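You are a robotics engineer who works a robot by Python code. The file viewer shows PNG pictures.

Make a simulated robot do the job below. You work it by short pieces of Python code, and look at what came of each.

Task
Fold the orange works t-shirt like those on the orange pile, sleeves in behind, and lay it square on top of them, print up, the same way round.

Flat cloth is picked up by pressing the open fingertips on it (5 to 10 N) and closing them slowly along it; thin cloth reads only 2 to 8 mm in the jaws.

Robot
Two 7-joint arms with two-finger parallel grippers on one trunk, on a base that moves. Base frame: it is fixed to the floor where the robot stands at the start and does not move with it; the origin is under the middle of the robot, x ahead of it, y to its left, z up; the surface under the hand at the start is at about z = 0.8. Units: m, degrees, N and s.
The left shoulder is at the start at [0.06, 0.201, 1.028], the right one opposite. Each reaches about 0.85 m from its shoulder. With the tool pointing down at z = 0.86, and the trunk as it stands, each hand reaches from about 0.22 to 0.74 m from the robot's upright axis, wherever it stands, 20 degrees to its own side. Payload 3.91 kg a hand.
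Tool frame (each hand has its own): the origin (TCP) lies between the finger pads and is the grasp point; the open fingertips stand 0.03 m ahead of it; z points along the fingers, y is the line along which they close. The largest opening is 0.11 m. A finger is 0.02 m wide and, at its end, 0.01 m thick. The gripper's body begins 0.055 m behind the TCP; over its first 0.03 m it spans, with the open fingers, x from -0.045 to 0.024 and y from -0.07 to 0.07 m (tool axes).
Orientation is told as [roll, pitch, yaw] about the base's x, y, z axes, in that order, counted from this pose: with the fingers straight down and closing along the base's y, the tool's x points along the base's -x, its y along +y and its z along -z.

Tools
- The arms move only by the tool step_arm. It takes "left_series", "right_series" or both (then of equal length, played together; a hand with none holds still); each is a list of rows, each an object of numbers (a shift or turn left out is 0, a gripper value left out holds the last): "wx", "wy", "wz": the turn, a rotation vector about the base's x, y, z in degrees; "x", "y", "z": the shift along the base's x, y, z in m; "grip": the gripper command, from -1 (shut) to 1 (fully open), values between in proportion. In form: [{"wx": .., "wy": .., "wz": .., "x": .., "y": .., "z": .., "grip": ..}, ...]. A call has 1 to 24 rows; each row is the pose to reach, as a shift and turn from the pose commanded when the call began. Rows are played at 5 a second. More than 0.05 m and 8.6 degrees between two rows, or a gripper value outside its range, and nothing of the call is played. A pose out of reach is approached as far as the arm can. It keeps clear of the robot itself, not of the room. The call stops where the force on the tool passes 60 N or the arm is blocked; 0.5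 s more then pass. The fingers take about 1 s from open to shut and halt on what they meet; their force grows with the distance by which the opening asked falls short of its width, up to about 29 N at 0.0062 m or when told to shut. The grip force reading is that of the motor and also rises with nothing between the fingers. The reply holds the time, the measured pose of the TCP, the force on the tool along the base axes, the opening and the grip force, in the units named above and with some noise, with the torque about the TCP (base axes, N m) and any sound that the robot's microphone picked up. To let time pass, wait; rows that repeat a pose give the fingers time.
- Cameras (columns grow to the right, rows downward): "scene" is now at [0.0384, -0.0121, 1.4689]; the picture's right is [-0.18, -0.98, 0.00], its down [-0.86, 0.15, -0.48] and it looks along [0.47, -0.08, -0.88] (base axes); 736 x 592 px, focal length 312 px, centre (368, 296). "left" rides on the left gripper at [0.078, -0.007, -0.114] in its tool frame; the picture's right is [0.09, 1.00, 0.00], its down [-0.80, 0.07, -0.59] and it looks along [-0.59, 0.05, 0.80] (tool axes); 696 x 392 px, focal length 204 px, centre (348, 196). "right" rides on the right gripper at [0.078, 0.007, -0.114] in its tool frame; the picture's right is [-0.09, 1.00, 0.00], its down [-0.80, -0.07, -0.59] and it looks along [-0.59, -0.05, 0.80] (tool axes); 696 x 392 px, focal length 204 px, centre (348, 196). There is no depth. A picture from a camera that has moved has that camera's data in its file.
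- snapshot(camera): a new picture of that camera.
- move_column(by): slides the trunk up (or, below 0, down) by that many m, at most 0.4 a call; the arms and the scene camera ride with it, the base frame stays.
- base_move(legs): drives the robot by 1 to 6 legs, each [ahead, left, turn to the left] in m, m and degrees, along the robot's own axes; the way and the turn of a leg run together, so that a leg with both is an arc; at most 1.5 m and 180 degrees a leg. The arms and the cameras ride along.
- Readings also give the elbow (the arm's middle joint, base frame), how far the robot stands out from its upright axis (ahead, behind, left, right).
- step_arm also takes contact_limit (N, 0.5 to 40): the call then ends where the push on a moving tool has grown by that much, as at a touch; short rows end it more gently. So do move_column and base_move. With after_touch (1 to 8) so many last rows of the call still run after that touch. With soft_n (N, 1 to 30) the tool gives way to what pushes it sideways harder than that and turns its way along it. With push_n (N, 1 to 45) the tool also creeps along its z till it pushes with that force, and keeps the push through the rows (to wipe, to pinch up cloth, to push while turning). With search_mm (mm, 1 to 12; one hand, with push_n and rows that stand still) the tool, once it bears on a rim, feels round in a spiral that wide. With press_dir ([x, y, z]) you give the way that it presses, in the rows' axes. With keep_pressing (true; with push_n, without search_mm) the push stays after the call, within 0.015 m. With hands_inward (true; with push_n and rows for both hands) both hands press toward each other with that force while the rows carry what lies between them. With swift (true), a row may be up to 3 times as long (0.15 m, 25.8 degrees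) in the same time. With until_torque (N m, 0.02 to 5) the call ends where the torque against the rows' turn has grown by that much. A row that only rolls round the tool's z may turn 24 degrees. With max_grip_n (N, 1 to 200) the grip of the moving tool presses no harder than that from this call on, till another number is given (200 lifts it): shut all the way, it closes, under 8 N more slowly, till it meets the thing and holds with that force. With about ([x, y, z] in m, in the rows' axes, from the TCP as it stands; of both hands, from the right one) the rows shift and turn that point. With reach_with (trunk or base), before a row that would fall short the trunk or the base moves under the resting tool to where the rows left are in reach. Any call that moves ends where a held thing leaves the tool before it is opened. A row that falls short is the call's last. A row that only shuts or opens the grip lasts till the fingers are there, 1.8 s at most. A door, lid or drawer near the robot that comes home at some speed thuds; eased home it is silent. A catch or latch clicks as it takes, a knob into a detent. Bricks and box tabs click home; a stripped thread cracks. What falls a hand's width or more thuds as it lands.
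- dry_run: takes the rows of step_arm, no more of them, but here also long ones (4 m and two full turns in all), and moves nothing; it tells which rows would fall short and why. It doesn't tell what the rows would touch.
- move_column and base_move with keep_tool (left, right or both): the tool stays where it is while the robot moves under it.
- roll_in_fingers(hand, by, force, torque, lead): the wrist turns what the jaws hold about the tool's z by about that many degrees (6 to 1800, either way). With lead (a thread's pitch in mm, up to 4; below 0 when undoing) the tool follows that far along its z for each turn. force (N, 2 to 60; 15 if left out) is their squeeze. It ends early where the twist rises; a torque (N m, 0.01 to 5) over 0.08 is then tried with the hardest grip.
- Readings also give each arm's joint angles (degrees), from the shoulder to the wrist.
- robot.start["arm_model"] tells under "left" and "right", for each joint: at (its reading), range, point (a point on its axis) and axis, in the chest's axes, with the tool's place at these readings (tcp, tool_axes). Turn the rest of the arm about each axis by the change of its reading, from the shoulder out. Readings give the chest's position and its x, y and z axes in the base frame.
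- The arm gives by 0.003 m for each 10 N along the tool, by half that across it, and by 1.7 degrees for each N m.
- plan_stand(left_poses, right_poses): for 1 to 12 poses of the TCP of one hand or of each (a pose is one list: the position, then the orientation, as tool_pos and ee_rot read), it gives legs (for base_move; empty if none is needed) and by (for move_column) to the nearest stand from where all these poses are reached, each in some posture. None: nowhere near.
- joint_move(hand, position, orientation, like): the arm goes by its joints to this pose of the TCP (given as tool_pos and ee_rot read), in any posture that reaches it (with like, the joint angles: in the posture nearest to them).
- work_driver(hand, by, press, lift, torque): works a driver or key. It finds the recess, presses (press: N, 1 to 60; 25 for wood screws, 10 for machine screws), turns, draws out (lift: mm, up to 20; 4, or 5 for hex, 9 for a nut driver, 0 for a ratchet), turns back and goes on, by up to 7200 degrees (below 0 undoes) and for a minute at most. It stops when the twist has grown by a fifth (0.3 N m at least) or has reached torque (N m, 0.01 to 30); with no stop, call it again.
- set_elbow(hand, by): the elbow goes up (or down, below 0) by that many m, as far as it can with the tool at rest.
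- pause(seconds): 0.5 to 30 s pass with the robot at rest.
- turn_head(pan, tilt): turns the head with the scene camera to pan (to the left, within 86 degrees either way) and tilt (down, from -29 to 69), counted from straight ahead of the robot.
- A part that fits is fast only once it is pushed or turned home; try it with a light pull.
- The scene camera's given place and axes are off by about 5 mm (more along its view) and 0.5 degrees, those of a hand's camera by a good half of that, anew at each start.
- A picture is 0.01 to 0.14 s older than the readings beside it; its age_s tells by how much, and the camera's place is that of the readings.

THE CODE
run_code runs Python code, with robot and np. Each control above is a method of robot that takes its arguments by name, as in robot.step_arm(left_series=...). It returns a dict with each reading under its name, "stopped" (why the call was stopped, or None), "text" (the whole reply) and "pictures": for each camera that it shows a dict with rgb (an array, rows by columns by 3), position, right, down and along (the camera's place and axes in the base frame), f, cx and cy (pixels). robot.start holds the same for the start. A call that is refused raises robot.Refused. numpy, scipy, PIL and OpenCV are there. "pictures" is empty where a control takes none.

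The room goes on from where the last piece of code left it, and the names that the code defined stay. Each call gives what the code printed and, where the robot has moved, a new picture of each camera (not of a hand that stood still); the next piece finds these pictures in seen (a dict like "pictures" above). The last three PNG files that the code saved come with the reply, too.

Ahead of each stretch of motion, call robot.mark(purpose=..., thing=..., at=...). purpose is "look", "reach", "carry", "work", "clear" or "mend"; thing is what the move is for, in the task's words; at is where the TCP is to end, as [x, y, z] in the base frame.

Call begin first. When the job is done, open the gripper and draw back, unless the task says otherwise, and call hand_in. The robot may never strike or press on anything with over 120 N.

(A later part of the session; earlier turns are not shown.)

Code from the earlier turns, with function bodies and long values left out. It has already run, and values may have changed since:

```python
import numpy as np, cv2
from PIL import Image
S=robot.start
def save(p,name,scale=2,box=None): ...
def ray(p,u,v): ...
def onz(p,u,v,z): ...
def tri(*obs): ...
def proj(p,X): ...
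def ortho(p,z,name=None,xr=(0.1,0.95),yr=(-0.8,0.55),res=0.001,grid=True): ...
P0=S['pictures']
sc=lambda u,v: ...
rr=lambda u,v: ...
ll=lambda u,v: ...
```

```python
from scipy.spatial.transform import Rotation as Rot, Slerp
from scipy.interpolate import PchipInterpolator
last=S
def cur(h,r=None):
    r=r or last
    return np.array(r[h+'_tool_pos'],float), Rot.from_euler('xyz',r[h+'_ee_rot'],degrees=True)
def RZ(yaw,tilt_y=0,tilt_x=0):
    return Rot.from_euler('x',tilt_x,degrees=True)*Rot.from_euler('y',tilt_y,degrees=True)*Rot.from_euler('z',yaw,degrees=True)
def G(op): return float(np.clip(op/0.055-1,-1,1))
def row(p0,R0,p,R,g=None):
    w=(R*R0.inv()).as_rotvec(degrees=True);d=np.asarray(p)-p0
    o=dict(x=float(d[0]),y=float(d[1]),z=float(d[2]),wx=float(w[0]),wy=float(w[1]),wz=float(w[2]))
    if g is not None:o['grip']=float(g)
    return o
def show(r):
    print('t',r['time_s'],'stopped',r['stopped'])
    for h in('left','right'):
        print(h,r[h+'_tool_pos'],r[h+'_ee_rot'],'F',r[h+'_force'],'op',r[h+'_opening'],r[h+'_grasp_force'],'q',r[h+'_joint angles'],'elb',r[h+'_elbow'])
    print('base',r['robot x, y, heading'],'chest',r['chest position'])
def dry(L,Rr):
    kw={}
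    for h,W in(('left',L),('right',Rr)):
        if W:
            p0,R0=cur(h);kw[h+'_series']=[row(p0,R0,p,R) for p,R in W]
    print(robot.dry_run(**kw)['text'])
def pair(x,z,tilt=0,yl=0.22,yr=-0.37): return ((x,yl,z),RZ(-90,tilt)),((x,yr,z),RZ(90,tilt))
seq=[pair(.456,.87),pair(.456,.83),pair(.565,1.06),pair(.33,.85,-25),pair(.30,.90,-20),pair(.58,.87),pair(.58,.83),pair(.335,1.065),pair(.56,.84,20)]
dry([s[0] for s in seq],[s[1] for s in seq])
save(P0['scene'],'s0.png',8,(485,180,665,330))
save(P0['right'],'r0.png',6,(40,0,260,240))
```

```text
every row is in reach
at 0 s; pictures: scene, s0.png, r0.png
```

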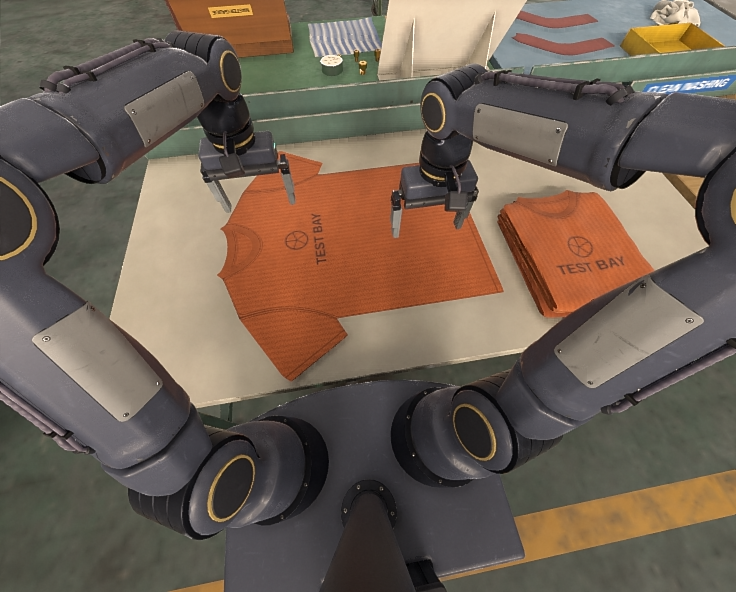

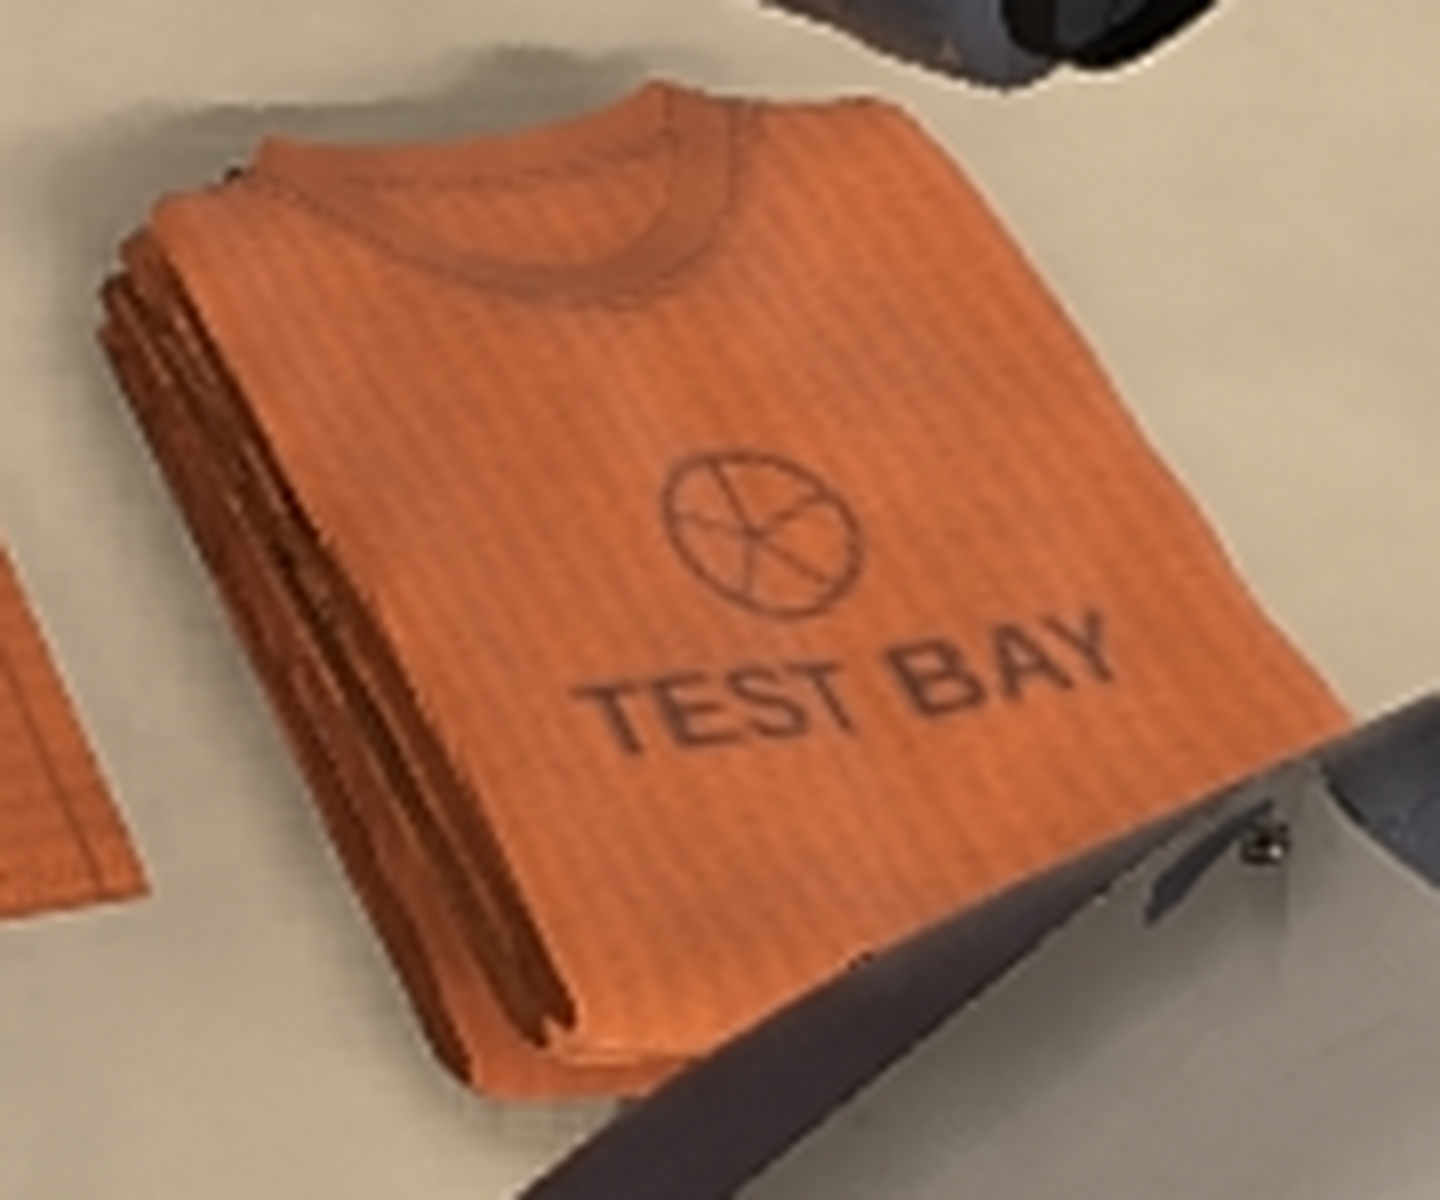

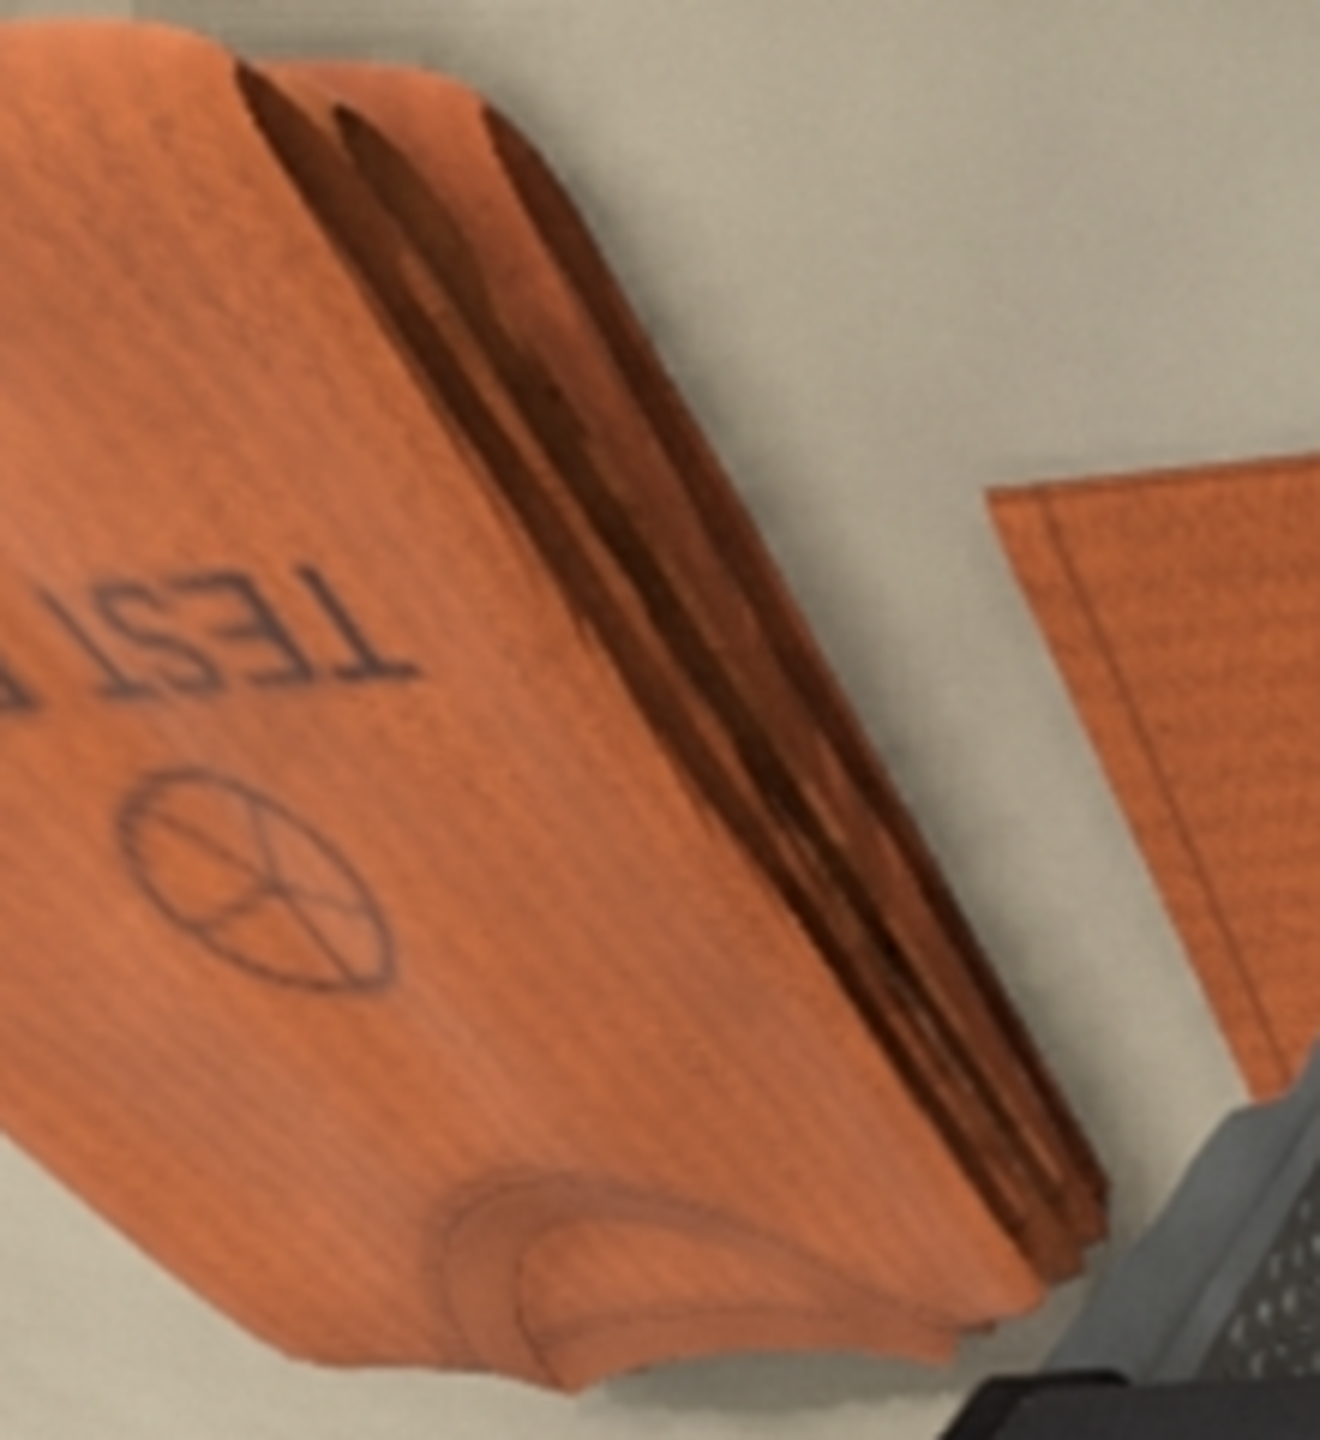

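```python
def ease(n,a=0.25):
    t=(np.arange(n)+0.5)/n
    v=np.minimum(1,np.minimum(t/a,(1-t)/a)); v=0.15+0.85*v
    s=np.cumsum(v);return s/s[-1]
def path(h,W,n,start=None,ts=None,a=0.25):
    """W: list of (pos,Rot,grip or None); smooth path through them, n rows"""
    p0,R0=start or cur(h)
    P=np.array([p0]+[w[0] for w in W],float);Rs=Rot.concatenate([R0]+[w[1] for w in W])
    if ts is None:
        d=np.linalg.norm(np.diff(P,axis=0),axis=1)+1e-4;ts=np.r_[0,np.cumsum(d)]/d.sum()
    ts=np.array(ts,float);ts[-1]=1
    f=PchipInterpolator(ts,P);sl=Slerp(ts,Rs)
    gs=[w[2] for w in W]
    rows=[]
    for s in np.clip(ease(n,a),0,1):
        g=None
        if gs[-1] is not None:
            g0=G(last[h+'_opening']); g=np.interp(s,ts,[g0]+gs)
        rows.append(row(p0,R0,f(s),sl(s),g))
    return rows
def chk(rows):
    P=np.array([[0,0,0]]+[[r['x'],r['y'],r['z']] for r in rows]);Rs=Rot.from_rotvec([[0,0,0]]+[[r['wx'],r['wy'],r['wz']] for r in rows],degrees=True)
    return np.linalg.norm(np.diff(P,axis=0),axis=1).max().round(4),np.degrees((Rs[1:]*Rs[:-1].inv()).magnitude()).max().round(2)
def go(L=None,R=None,**kw):
    global last
    if L:kw['left_series']=L
    if R:kw['right_series']=R
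    last=robot.step_arm(**kw);show(last);return last
g=G(0.056)
L=path('left',[((.456,.215,.92),RZ(-80),g),((.456,.224,.86),RZ(-90),g)],16,ts=[0,.75,1])
R=path('right',[((.455,-.36,.92),RZ(80),g),((.456,-.376,.86),RZ(90),g)],16,ts=[0,.75,1])
print(chk(L),chk(R))
if max(chk(L)[1],chk(R)[1])>8.5:
    L=path('left',[((.456,.215,.92),RZ(-76),g),((.456,.224,.86),RZ(-90),g)],18,ts=[0,.78,1])
    R=path('right',[((.455,-.36,.92),RZ(76),g),((.456,-.376,.86),RZ(90),g)],18,ts=[0,.78,1])
    print(chk(L),chk(R))
robot.mark(purpose='reach',thing='orange works t-shirt, near fold line at shoulder and hem',at=[.456,.224,.83])
r=go(L,R)
```

```text
(np.float64(0.0205), np.float64(8.49)) (np.float64(0.0269), np.float64(8.48))
t 4.5 stopped None
left [0.4549, 0.2246, 0.8604] [-0.3, -0.1, -90.1] F [0.1, 0.2, -0.1] op 0.057 0.0 q [7.0, 34.3, 7.4, 105.0, -34.4, 46.3, -65.7] elb [0.249, 0.319, 1.282]
right [0.4546, -0.3756, 0.8611] [0.2, 0.1, 90.0] F [0.0, 0.2, 0.1] op 0.0567 0.1 q [24.9, 31.3, 5.6, 96.9, -29.7, 48.7, -91.0] elb [0.219, -0.37, 1.274]
base [-0.0005, 0.002, 0.1] chest [0.002, -0.0003, 1.0276]
at 4 s; pictures: scene, right, left
```

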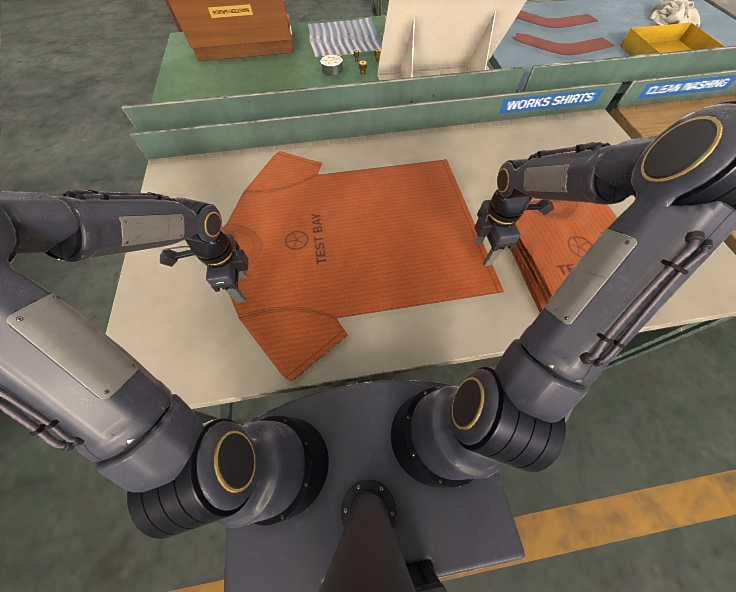

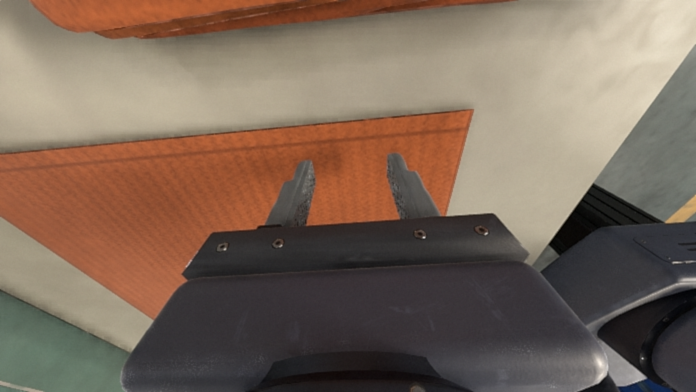

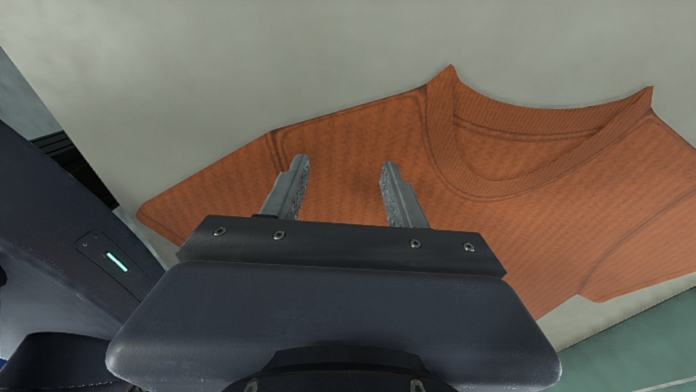

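```python
P1=dict(seen)
print('hem near',tri((P1['right'],473.5,109),rr(511,205),sc(1211,515)))
print('collar near',tri((P1['left'],451,64),ll(1112,308)))
print('shoulder near',tri((P1['left'],269,131),ll(1098,55)))
print('collar far',tri((P1['left'],653,86),rr(1419,524)))
a=ortho(P1['left'],0.803,None,xr=(0.2,0.75),yr=(0.05,0.35),res=0.0006)
b=ortho(P1['right'],0.803,None,xr=(0.2,0.75),yr=(-0.55,-0.25),res=0.0006)
Image.fromarray(np.hstack([a,b])).save('o1.png')
ortho(P1['scene'],0.803,'o2.png',xr=(0.15,1.05));
```

```text
hem near (array([ 0.35  , -0.4049,  0.8023]), array([0.0006, 0.0017, 0.0015]))
collar near (array([0.5234, 0.2991, 0.7963]), array([0.0007, 0.0007]))
shoulder near (array([0.3858, 0.2382, 0.8001]), array([0.0015, 0.0015]))
collar far (array([0.6759, 0.2985, 0.8004]), array([0.0005, 0.0005]))
at 4 s; pictures: o1.png, o2.png
```

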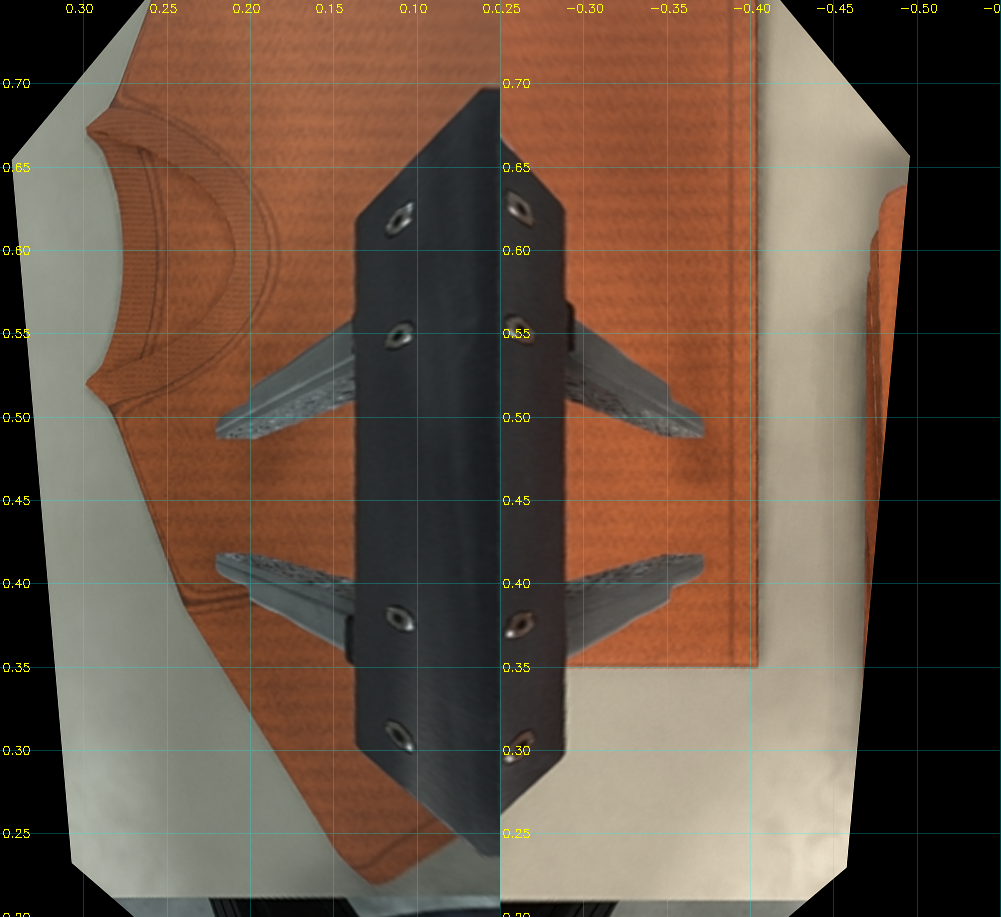

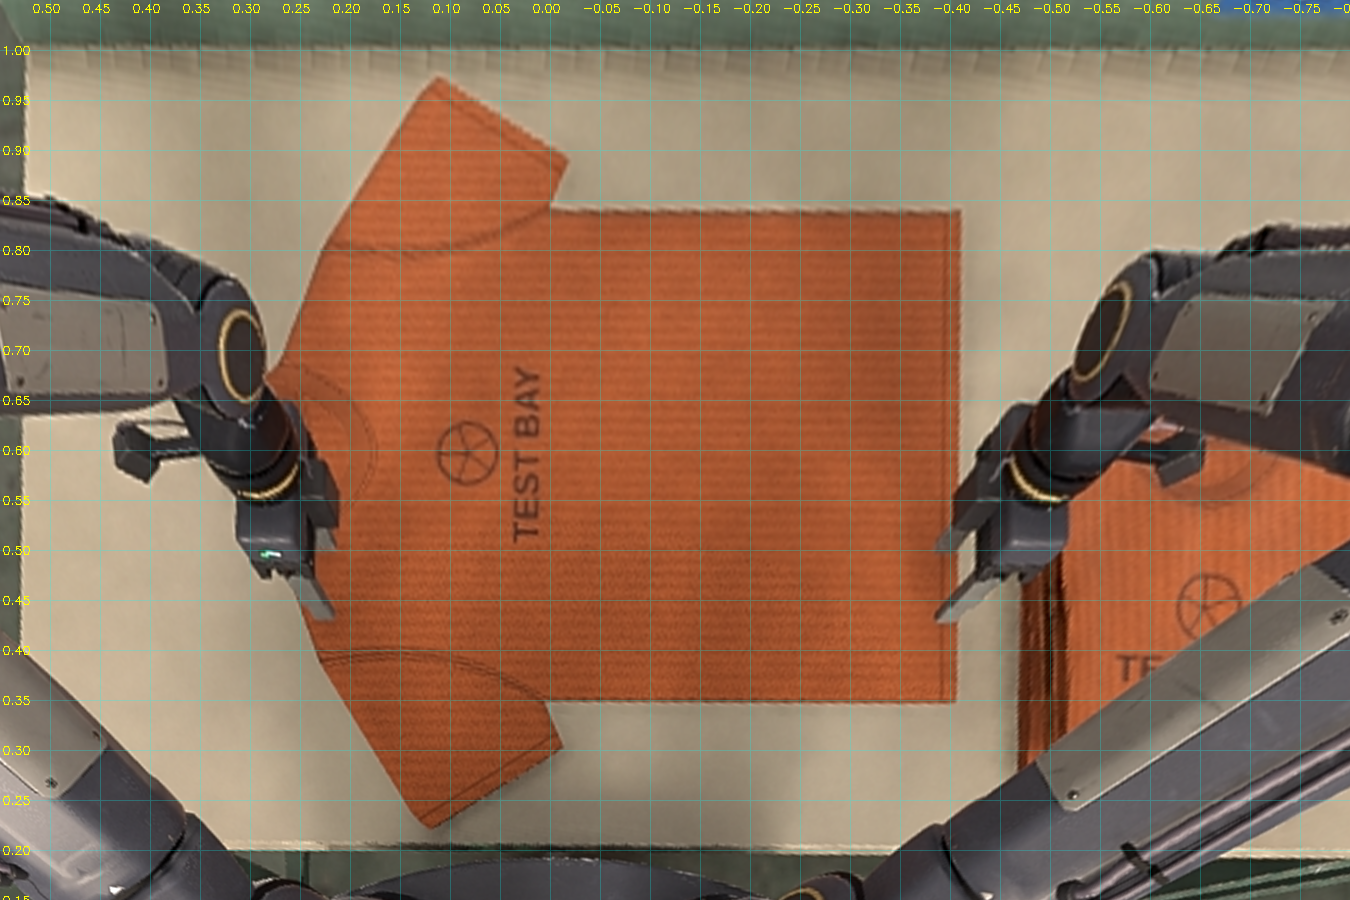

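```python
L=path('left',[((.456,.226,.835),RZ(-90),None)],4)
R=path('right',[((.456,-.377,.835),RZ(90),None)],4)
r=go(L,R,contact_limit=6)
z0=dict(x=0,y=0,z=0)
r=go([z0]*4,[z0]*4,push_n=7)
print(r['text'])
```

```text
t 6.5 stopped None
left [0.4559, 0.226, 0.8359] [0.0, -0.1, -90.1] F [0.1, -0.2, 0.0] op 0.054 0.0 q [7.3, 37.3, 6.0, 105.3, -36.2, 42.4, -64.6] elb [0.263, 0.318, 1.271]
right [0.4563, -0.3774, 0.8349] [-0.2, -0.3, 90.1] F [-0.2, 0.3, -0.2] op 0.0558 0.1 q [26.0, 34.5, 5.0, 96.9, -30.5, 45.0, -91.0] elb [0.232, -0.376, 1.261]
base [-0.0005, 0.002, 0.1] chest [0.0021, -0.0004, 1.0276]
t 8.1 stopped None
left [0.4567, 0.2252, 0.833] [0.3, -0.2, -90.0] F [0.0, 0.4, 9.4] op 0.0561 1.3 q [7.2, 37.8, 5.8, 105.2, -36.5, 41.8, -64.2] elb [0.266, 0.317, 1.27]
right [0.4565, -0.3774, 0.8324] [-0.2, -0.3, 90.0] F [-0.7, 0.5, 8.6] op 0.0555 0.0 q [26.0, 35.0, 4.9, 96.7, -30.6, 44.7, -90.9] elb [0.234, -0.376, 1.259]
base [-0.0005, 0.002, 0.1] chest [0.0012, -0.0002, 1.0277]
time_s: 8.1
left_tool_pos: [0.4567, 0.2252, 0.833]
left_ee_rot: [0.3, -0.2, -90.0]
left_force: [0.0, 0.4, 9.4]
left_mean force: [0.05, 0.47, 6.46]
left_ft_torque: [0.0, 0.08, 0.0]
left_opening: 0.0561
left_grasp_force: 1.3
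left_joint angles: [7.2, 37.8, 5.8, 105.2, -36.5, 41.8, -64.2]
left_elbow: [0.266, 0.317, 1.27]
right_tool_pos: [0.4565, -0.3774, 0.8324]
right_ee_rot: [-0.2, -0.3, 90.0]
right_force: [-0.7, 0.5, 8.6]
right_mean force: [-0.43, 0.35, 6.53]
right_ft_torque: [-0.01, 0.08, 0.0]
right_opening: 0.0555
right_grasp_force: 0.0
right_joint angles: [26.0, 35.0, 4.9, 96.7, -30.6, 44.7, -90.9]
right_elbow: [0.234, -0.376, 1.259]
left joints allow a turn about the tool's z of: [130.0, -320.0]
right joints allow a turn about the tool's z of: [330.0, -100.0]
trunk travel left (down, up): [-0.472, 0.118]
robot x, y, heading: [-0.0005, 0.002, 0.1]
stands out: [0.51, 0.29, 0.39, 0.48]
chest position: [0.0012, -0.0002, 1.0277]
chest axes: [[1.0, 0.0, -0.0011], [0.0, 1.0, 0.0002], [0.0011, -0.0002, 1.0]]
head pan, tilt: [-10.1, 61.4]
at 8 s; pictures: scene, right, left
```

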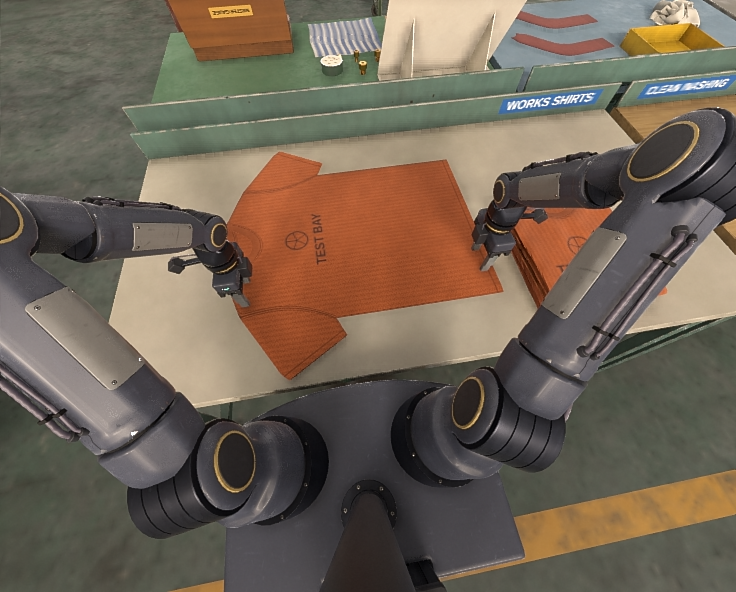

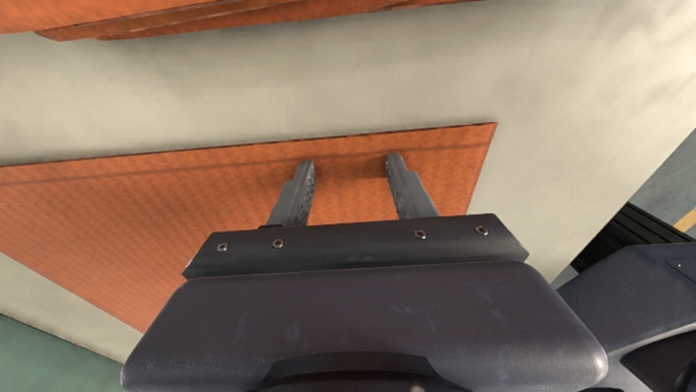

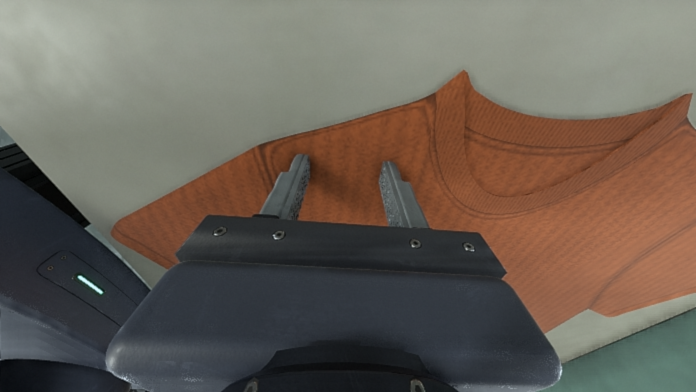

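```python
rows=[dict(grip=float(g_)) for g_ in np.linspace(G(0.056),-1,9)[1:]]+[dict(grip=-1.0)]
r=go(rows,rows,push_n=7)
```

```text
t 17.7 stopped None
left [0.4564, 0.2254, 0.8332] [0.4, -0.3, -90.2] F [-1.2, -1.4, 6.4] op 0.0063 3.9 q [7.4, 37.7, 5.9, 105.4, -36.4, 41.6, -64.5] elb [0.265, 0.3181, 1.27]
right [0.457, -0.3776, 0.8324] [-0.4, -0.2, 90.2] F [0.6, 0.5, 8.7] op 0.0063 4.5 q [26.0, 34.9, 4.9, 96.8, -30.7, 44.5, -90.9] elb [0.234, -0.376, 1.259]
base [-0.0005, 0.002, 0.1] chest [0.0014, -0.0003, 1.0276]
at 18 s; pictures: scene, right, left
```

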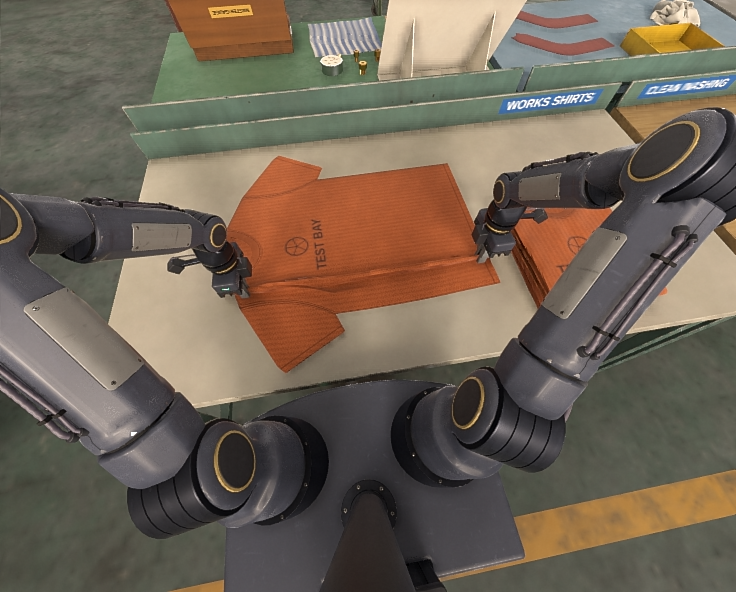

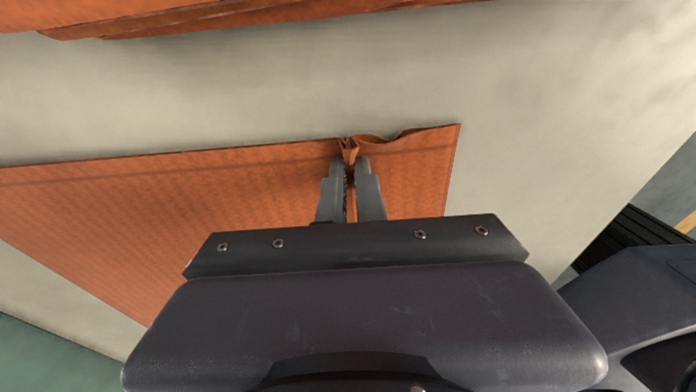

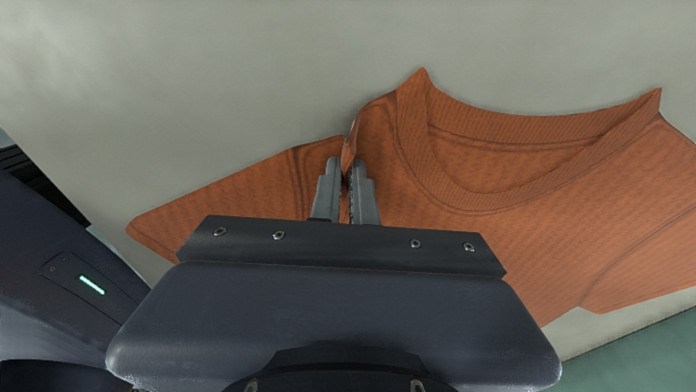

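```python
a=Image.fromarray(seen['left']['rgb']).crop((270,70,430,230)).resize((800,800),Image.LANCZOS)
b=Image.fromarray(seen['right']['rgb']).crop((270,70,430,230)).resize((800,800),Image.LANCZOS)
Image.fromarray(np.hstack([np.array(a),np.array(b)])).save('z.png')
ortho(seen['scene'],0.803,'o2.png',xr=(0.15,1.05));
s=robot.snapshot(camera='scene');print(s['text'])
```

```text
taken
at 18 s; pictures: z.png, o2.png
```

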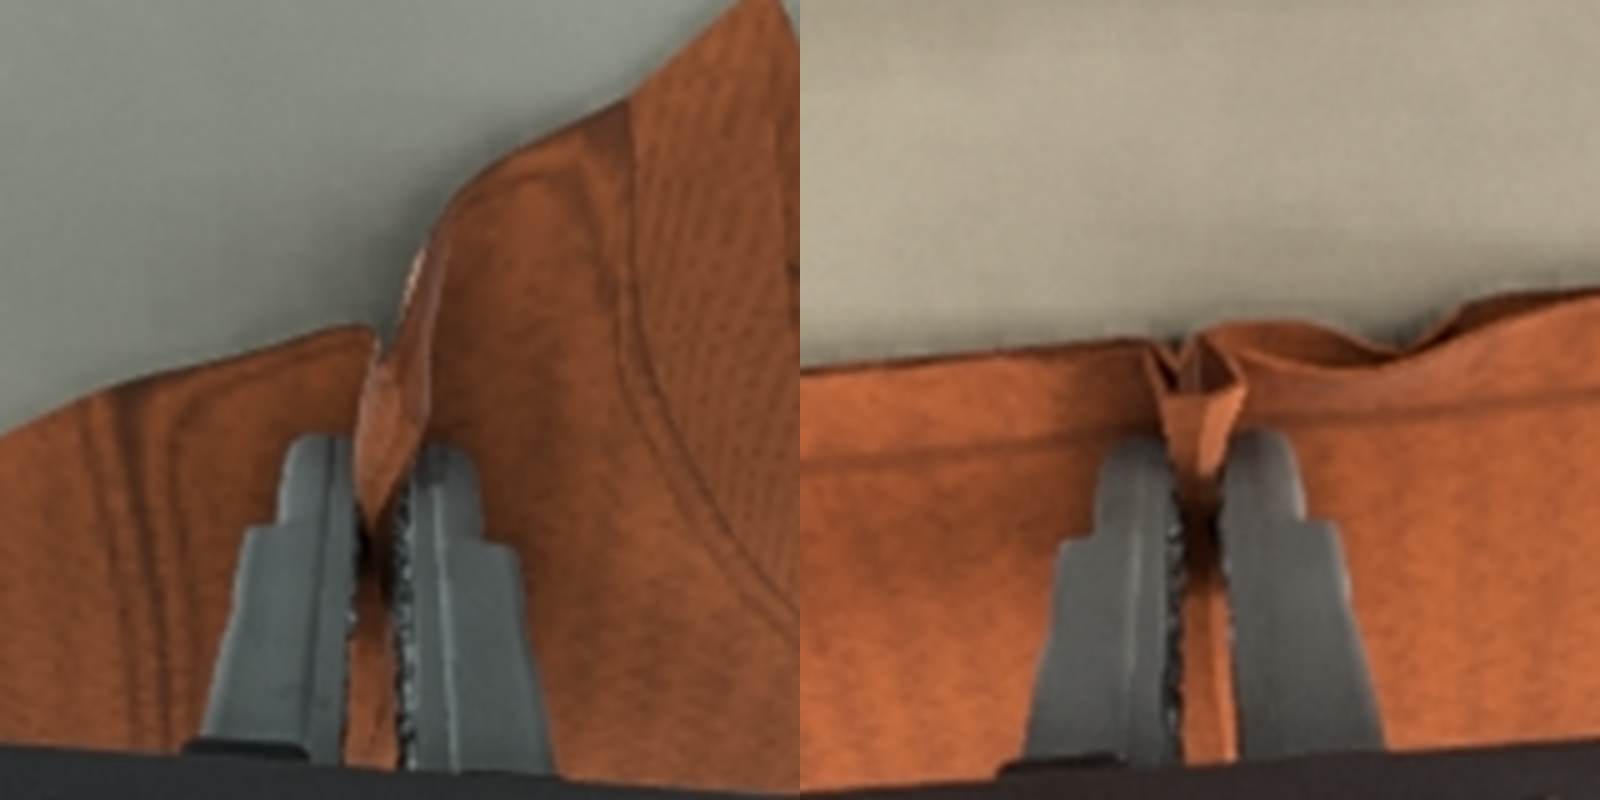

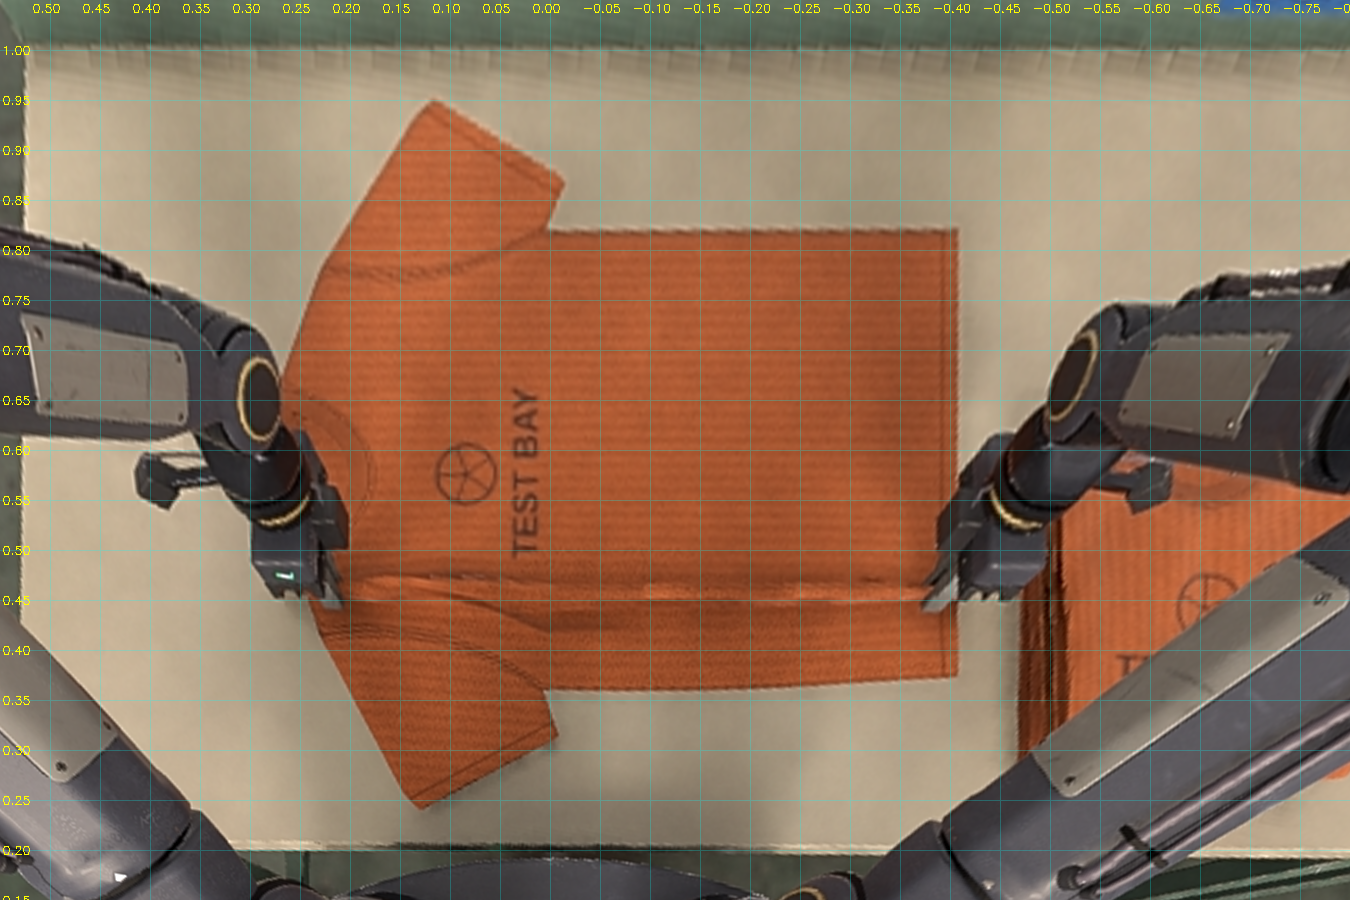

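```python
def both(W,n,yl,yr,ts=None,a=0.25,g=None):
    L=path('left',[((x,yl,z),RZ(-90,t),g) for x,z,t in W],n,ts=ts,a=a)
    R=path('right',[((x,yr,z),RZ(90,t),g) for x,z,t in W],n,ts=ts,a=a)
    print(chk(L),chk(R));return L,R
L,R=both([(.462,.89,0),(.50,.99,0),(.555,1.07,0)],16,.228,-.380)
robot.mark(purpose='work',thing='orange works t-shirt: fold near sleeve and side in behind',at=[.33,.228,.845])
r=go(L,R)
```

```text
(np.float64(0.0211), np.float64(0.17)) (np.float64(0.0212), np.float64(0.16))
t 21.4 stopped None
left [0.5546, 0.2277, 1.0665] [0.0, 0.3, -89.9] F [0.0, -0.8, -0.8] op 0.0039 29.3 q [0.1, 33.8, 12.5, 64.6, -27.0, 86.5, -76.7] elb [0.248, 0.298, 1.292]
right [0.5545, -0.3796, 1.0661] [0.1, 0.0, 89.7] F [0.2, 1.4, -1.2] op 0.0033 29.5 q [14.6, 33.8, 9.9, 54.7, -25.4, 89.5, -96.5] elb [0.242, -0.342, 1.275]
base [-0.0005, 0.002, 0.1] chest [0.0025, -0.0003, 1.0276]
at 21 s; pictures: scene, right, left
```

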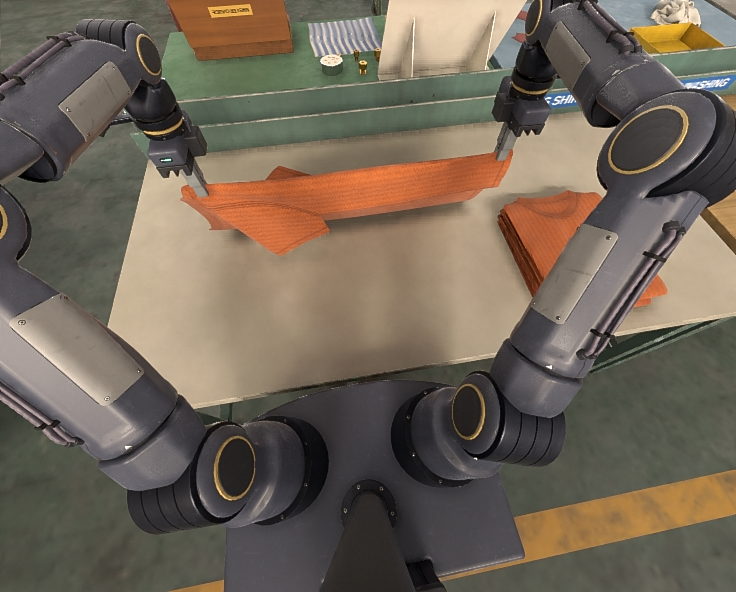

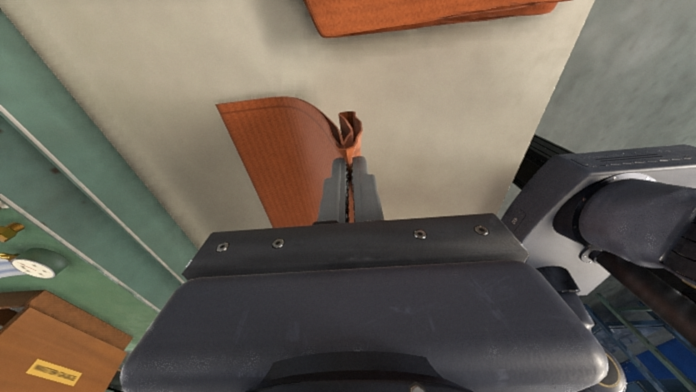

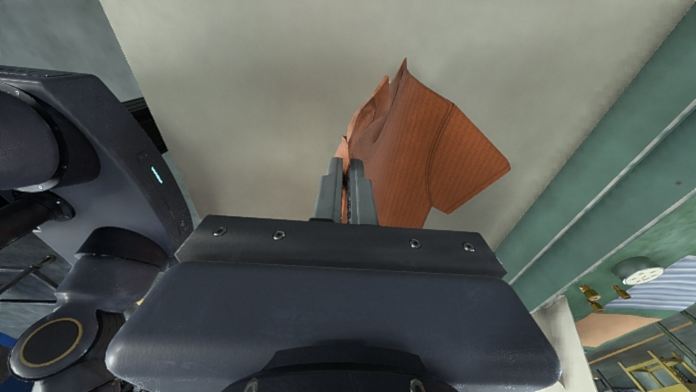

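```python
def orthoX(p,x,name=None,zr=(0.75,1.15),yr=(-0.5,0.4),res=0.0007):
    zs=np.arange(zr[1],zr[0],-res);ys=np.arange(yr[1],yr[0],-res)
    Z,Y=np.meshgrid(zs,ys,indexing='ij')
    u,v,w=proj(p,np.stack([np.full_like(Z,x),Y,Z],-1))
    im=np.ascontiguousarray(cv2.remap(p['rgb'],(u-0.5).astype(np.float32),(v-0.5).astype(np.float32),cv2.INTER_CUBIC))
    for z in np.arange(np.ceil(zr[0]*20)/20,zr[1],0.05):
        r_=int(round((zr[1]-z)/res));cv2.line(im,(0,r_),(im.shape[1],r_),(0,200,200),1);cv2.putText(im,'%.2f'%z,(2,r_-2),0,0.4,(255,255,0),1)
    for y in np.arange(np.ceil(yr[0]*10)/10,yr[1],0.1):
        c=int(round((yr[1]-y)/res));cv2.line(im,(c,0),(c,im.shape[0]),(0,200,200),1);cv2.putText(im,'%.2f'%y,(c+2,12),0,0.4,(255,255,0),1)
    if name:Image.fromarray(im).save(name)
orthoX(seen['scene'],0.55,'v.png')
save(seen['scene'],'s.png',4,(160,120,540,290))
```

```text
at 21 s; pictures: v.png, s.png
```

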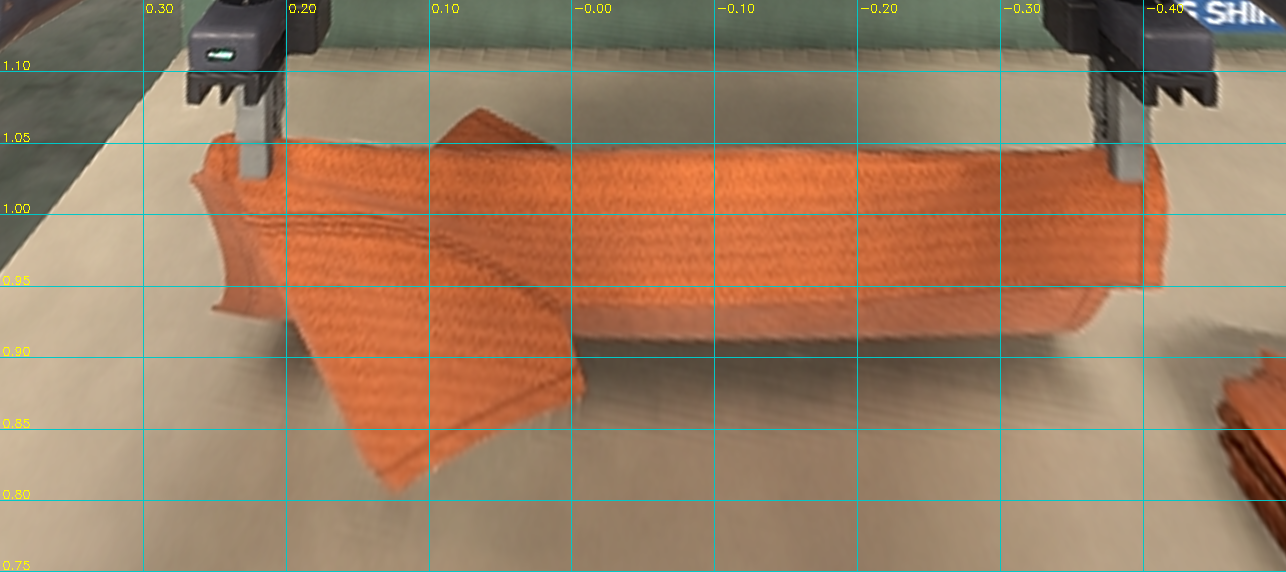

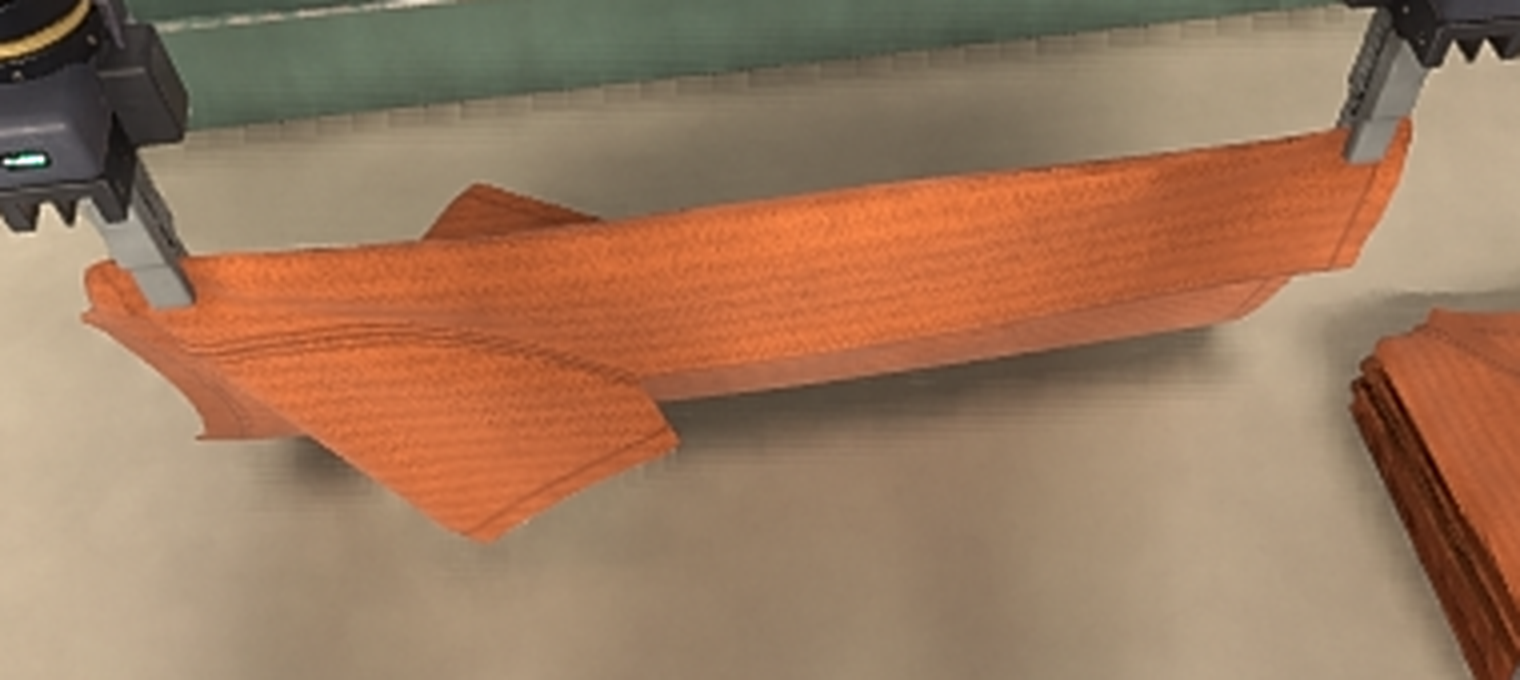

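```python
def T(x,z,t):  # fingertip place -> TCP
    return (x+0.03*np.sin(np.radians(t)),z+0.03*np.cos(np.radians(t)),t)
W=[T(.535,1.005,0),T(.44,.918,-10),T(.345,.836,-22),T(.315,.816,-25)]
L,R=both(W,24,.228,-.380,a=0.2)
d=robot.dry_run(left_series=L,right_series=R);print(d['text'])
if 'every row' in d['text']:
    r=go(L,R)
```

```text
(np.float64(0.0173), np.float64(1.56)) (np.float64(0.0173), np.float64(1.55))
every row is in reach
t 27.4 stopped None
left [0.3023, 0.228, 0.8444] [24.7, 0.0, -90.0] F [0.5, -0.7, 0.0] op 0.0039 29.1 q [11.6, 18.6, 3.0, 152.2, -141.1, 24.3, 36.5] elb [0.166, 0.332, 1.321]
right [0.3017, -0.3796, 0.844] [-24.6, 0.2, 90.2] F [0.4, 2.2, 0.1] op 0.0033 28.7 q [69.5, 12.4, 24.6, 137.7, -12.4, 0.0, -129.0] elb [0.085, -0.378, 1.315]
base [-0.0005, 0.002, 0.1] chest [0.001, -0.0004, 1.0276]
at 27 s; pictures: scene, right, left
```

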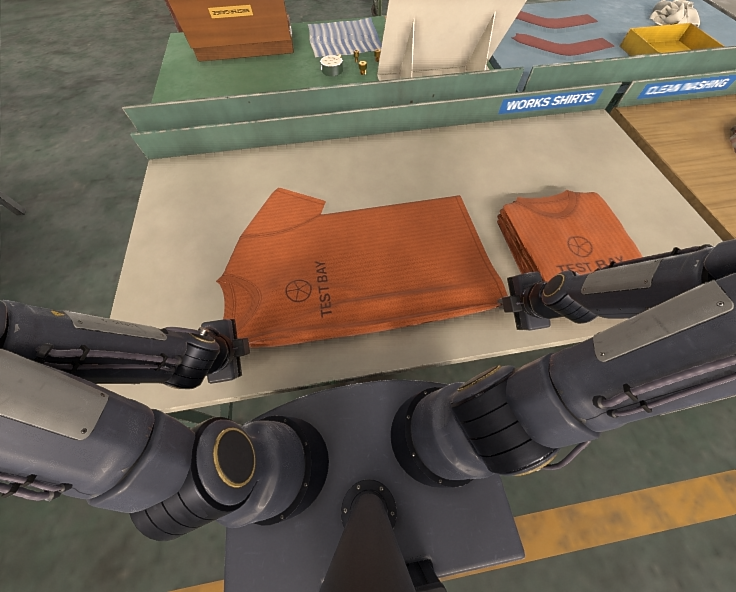

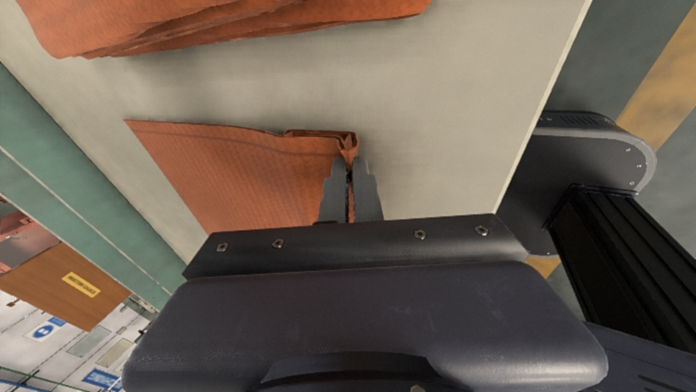

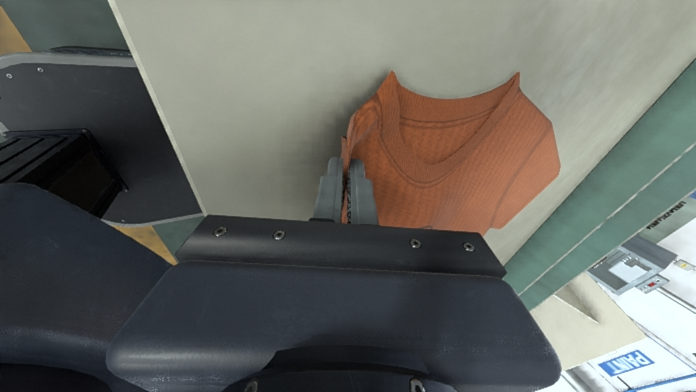

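```python
ortho(seen['scene'],0.805,'o2.png',xr=(0.2,0.9),yr=(-0.55,0.4),res=0.0007);
a=Image.fromarray(seen['left']['rgb']).crop((270,50,470,230)).resize((800,720),Image.LANCZOS)
b=Image.fromarray(seen['right']['rgb']).crop((220,50,420,230)).resize((800,720),Image.LANCZOS)
Image.fromarray(np.hstack([np.array(a),np.array(b)])).save('z.png')
P2=dict(seen)
ortho(seen['scene'],0.847,'o3.png',xr=(0.2,0.7),yr=(-0.9,-0.4),res=0.0007);
```

```text
at 27 s; pictures: o2.png, z.png, o3.png
```

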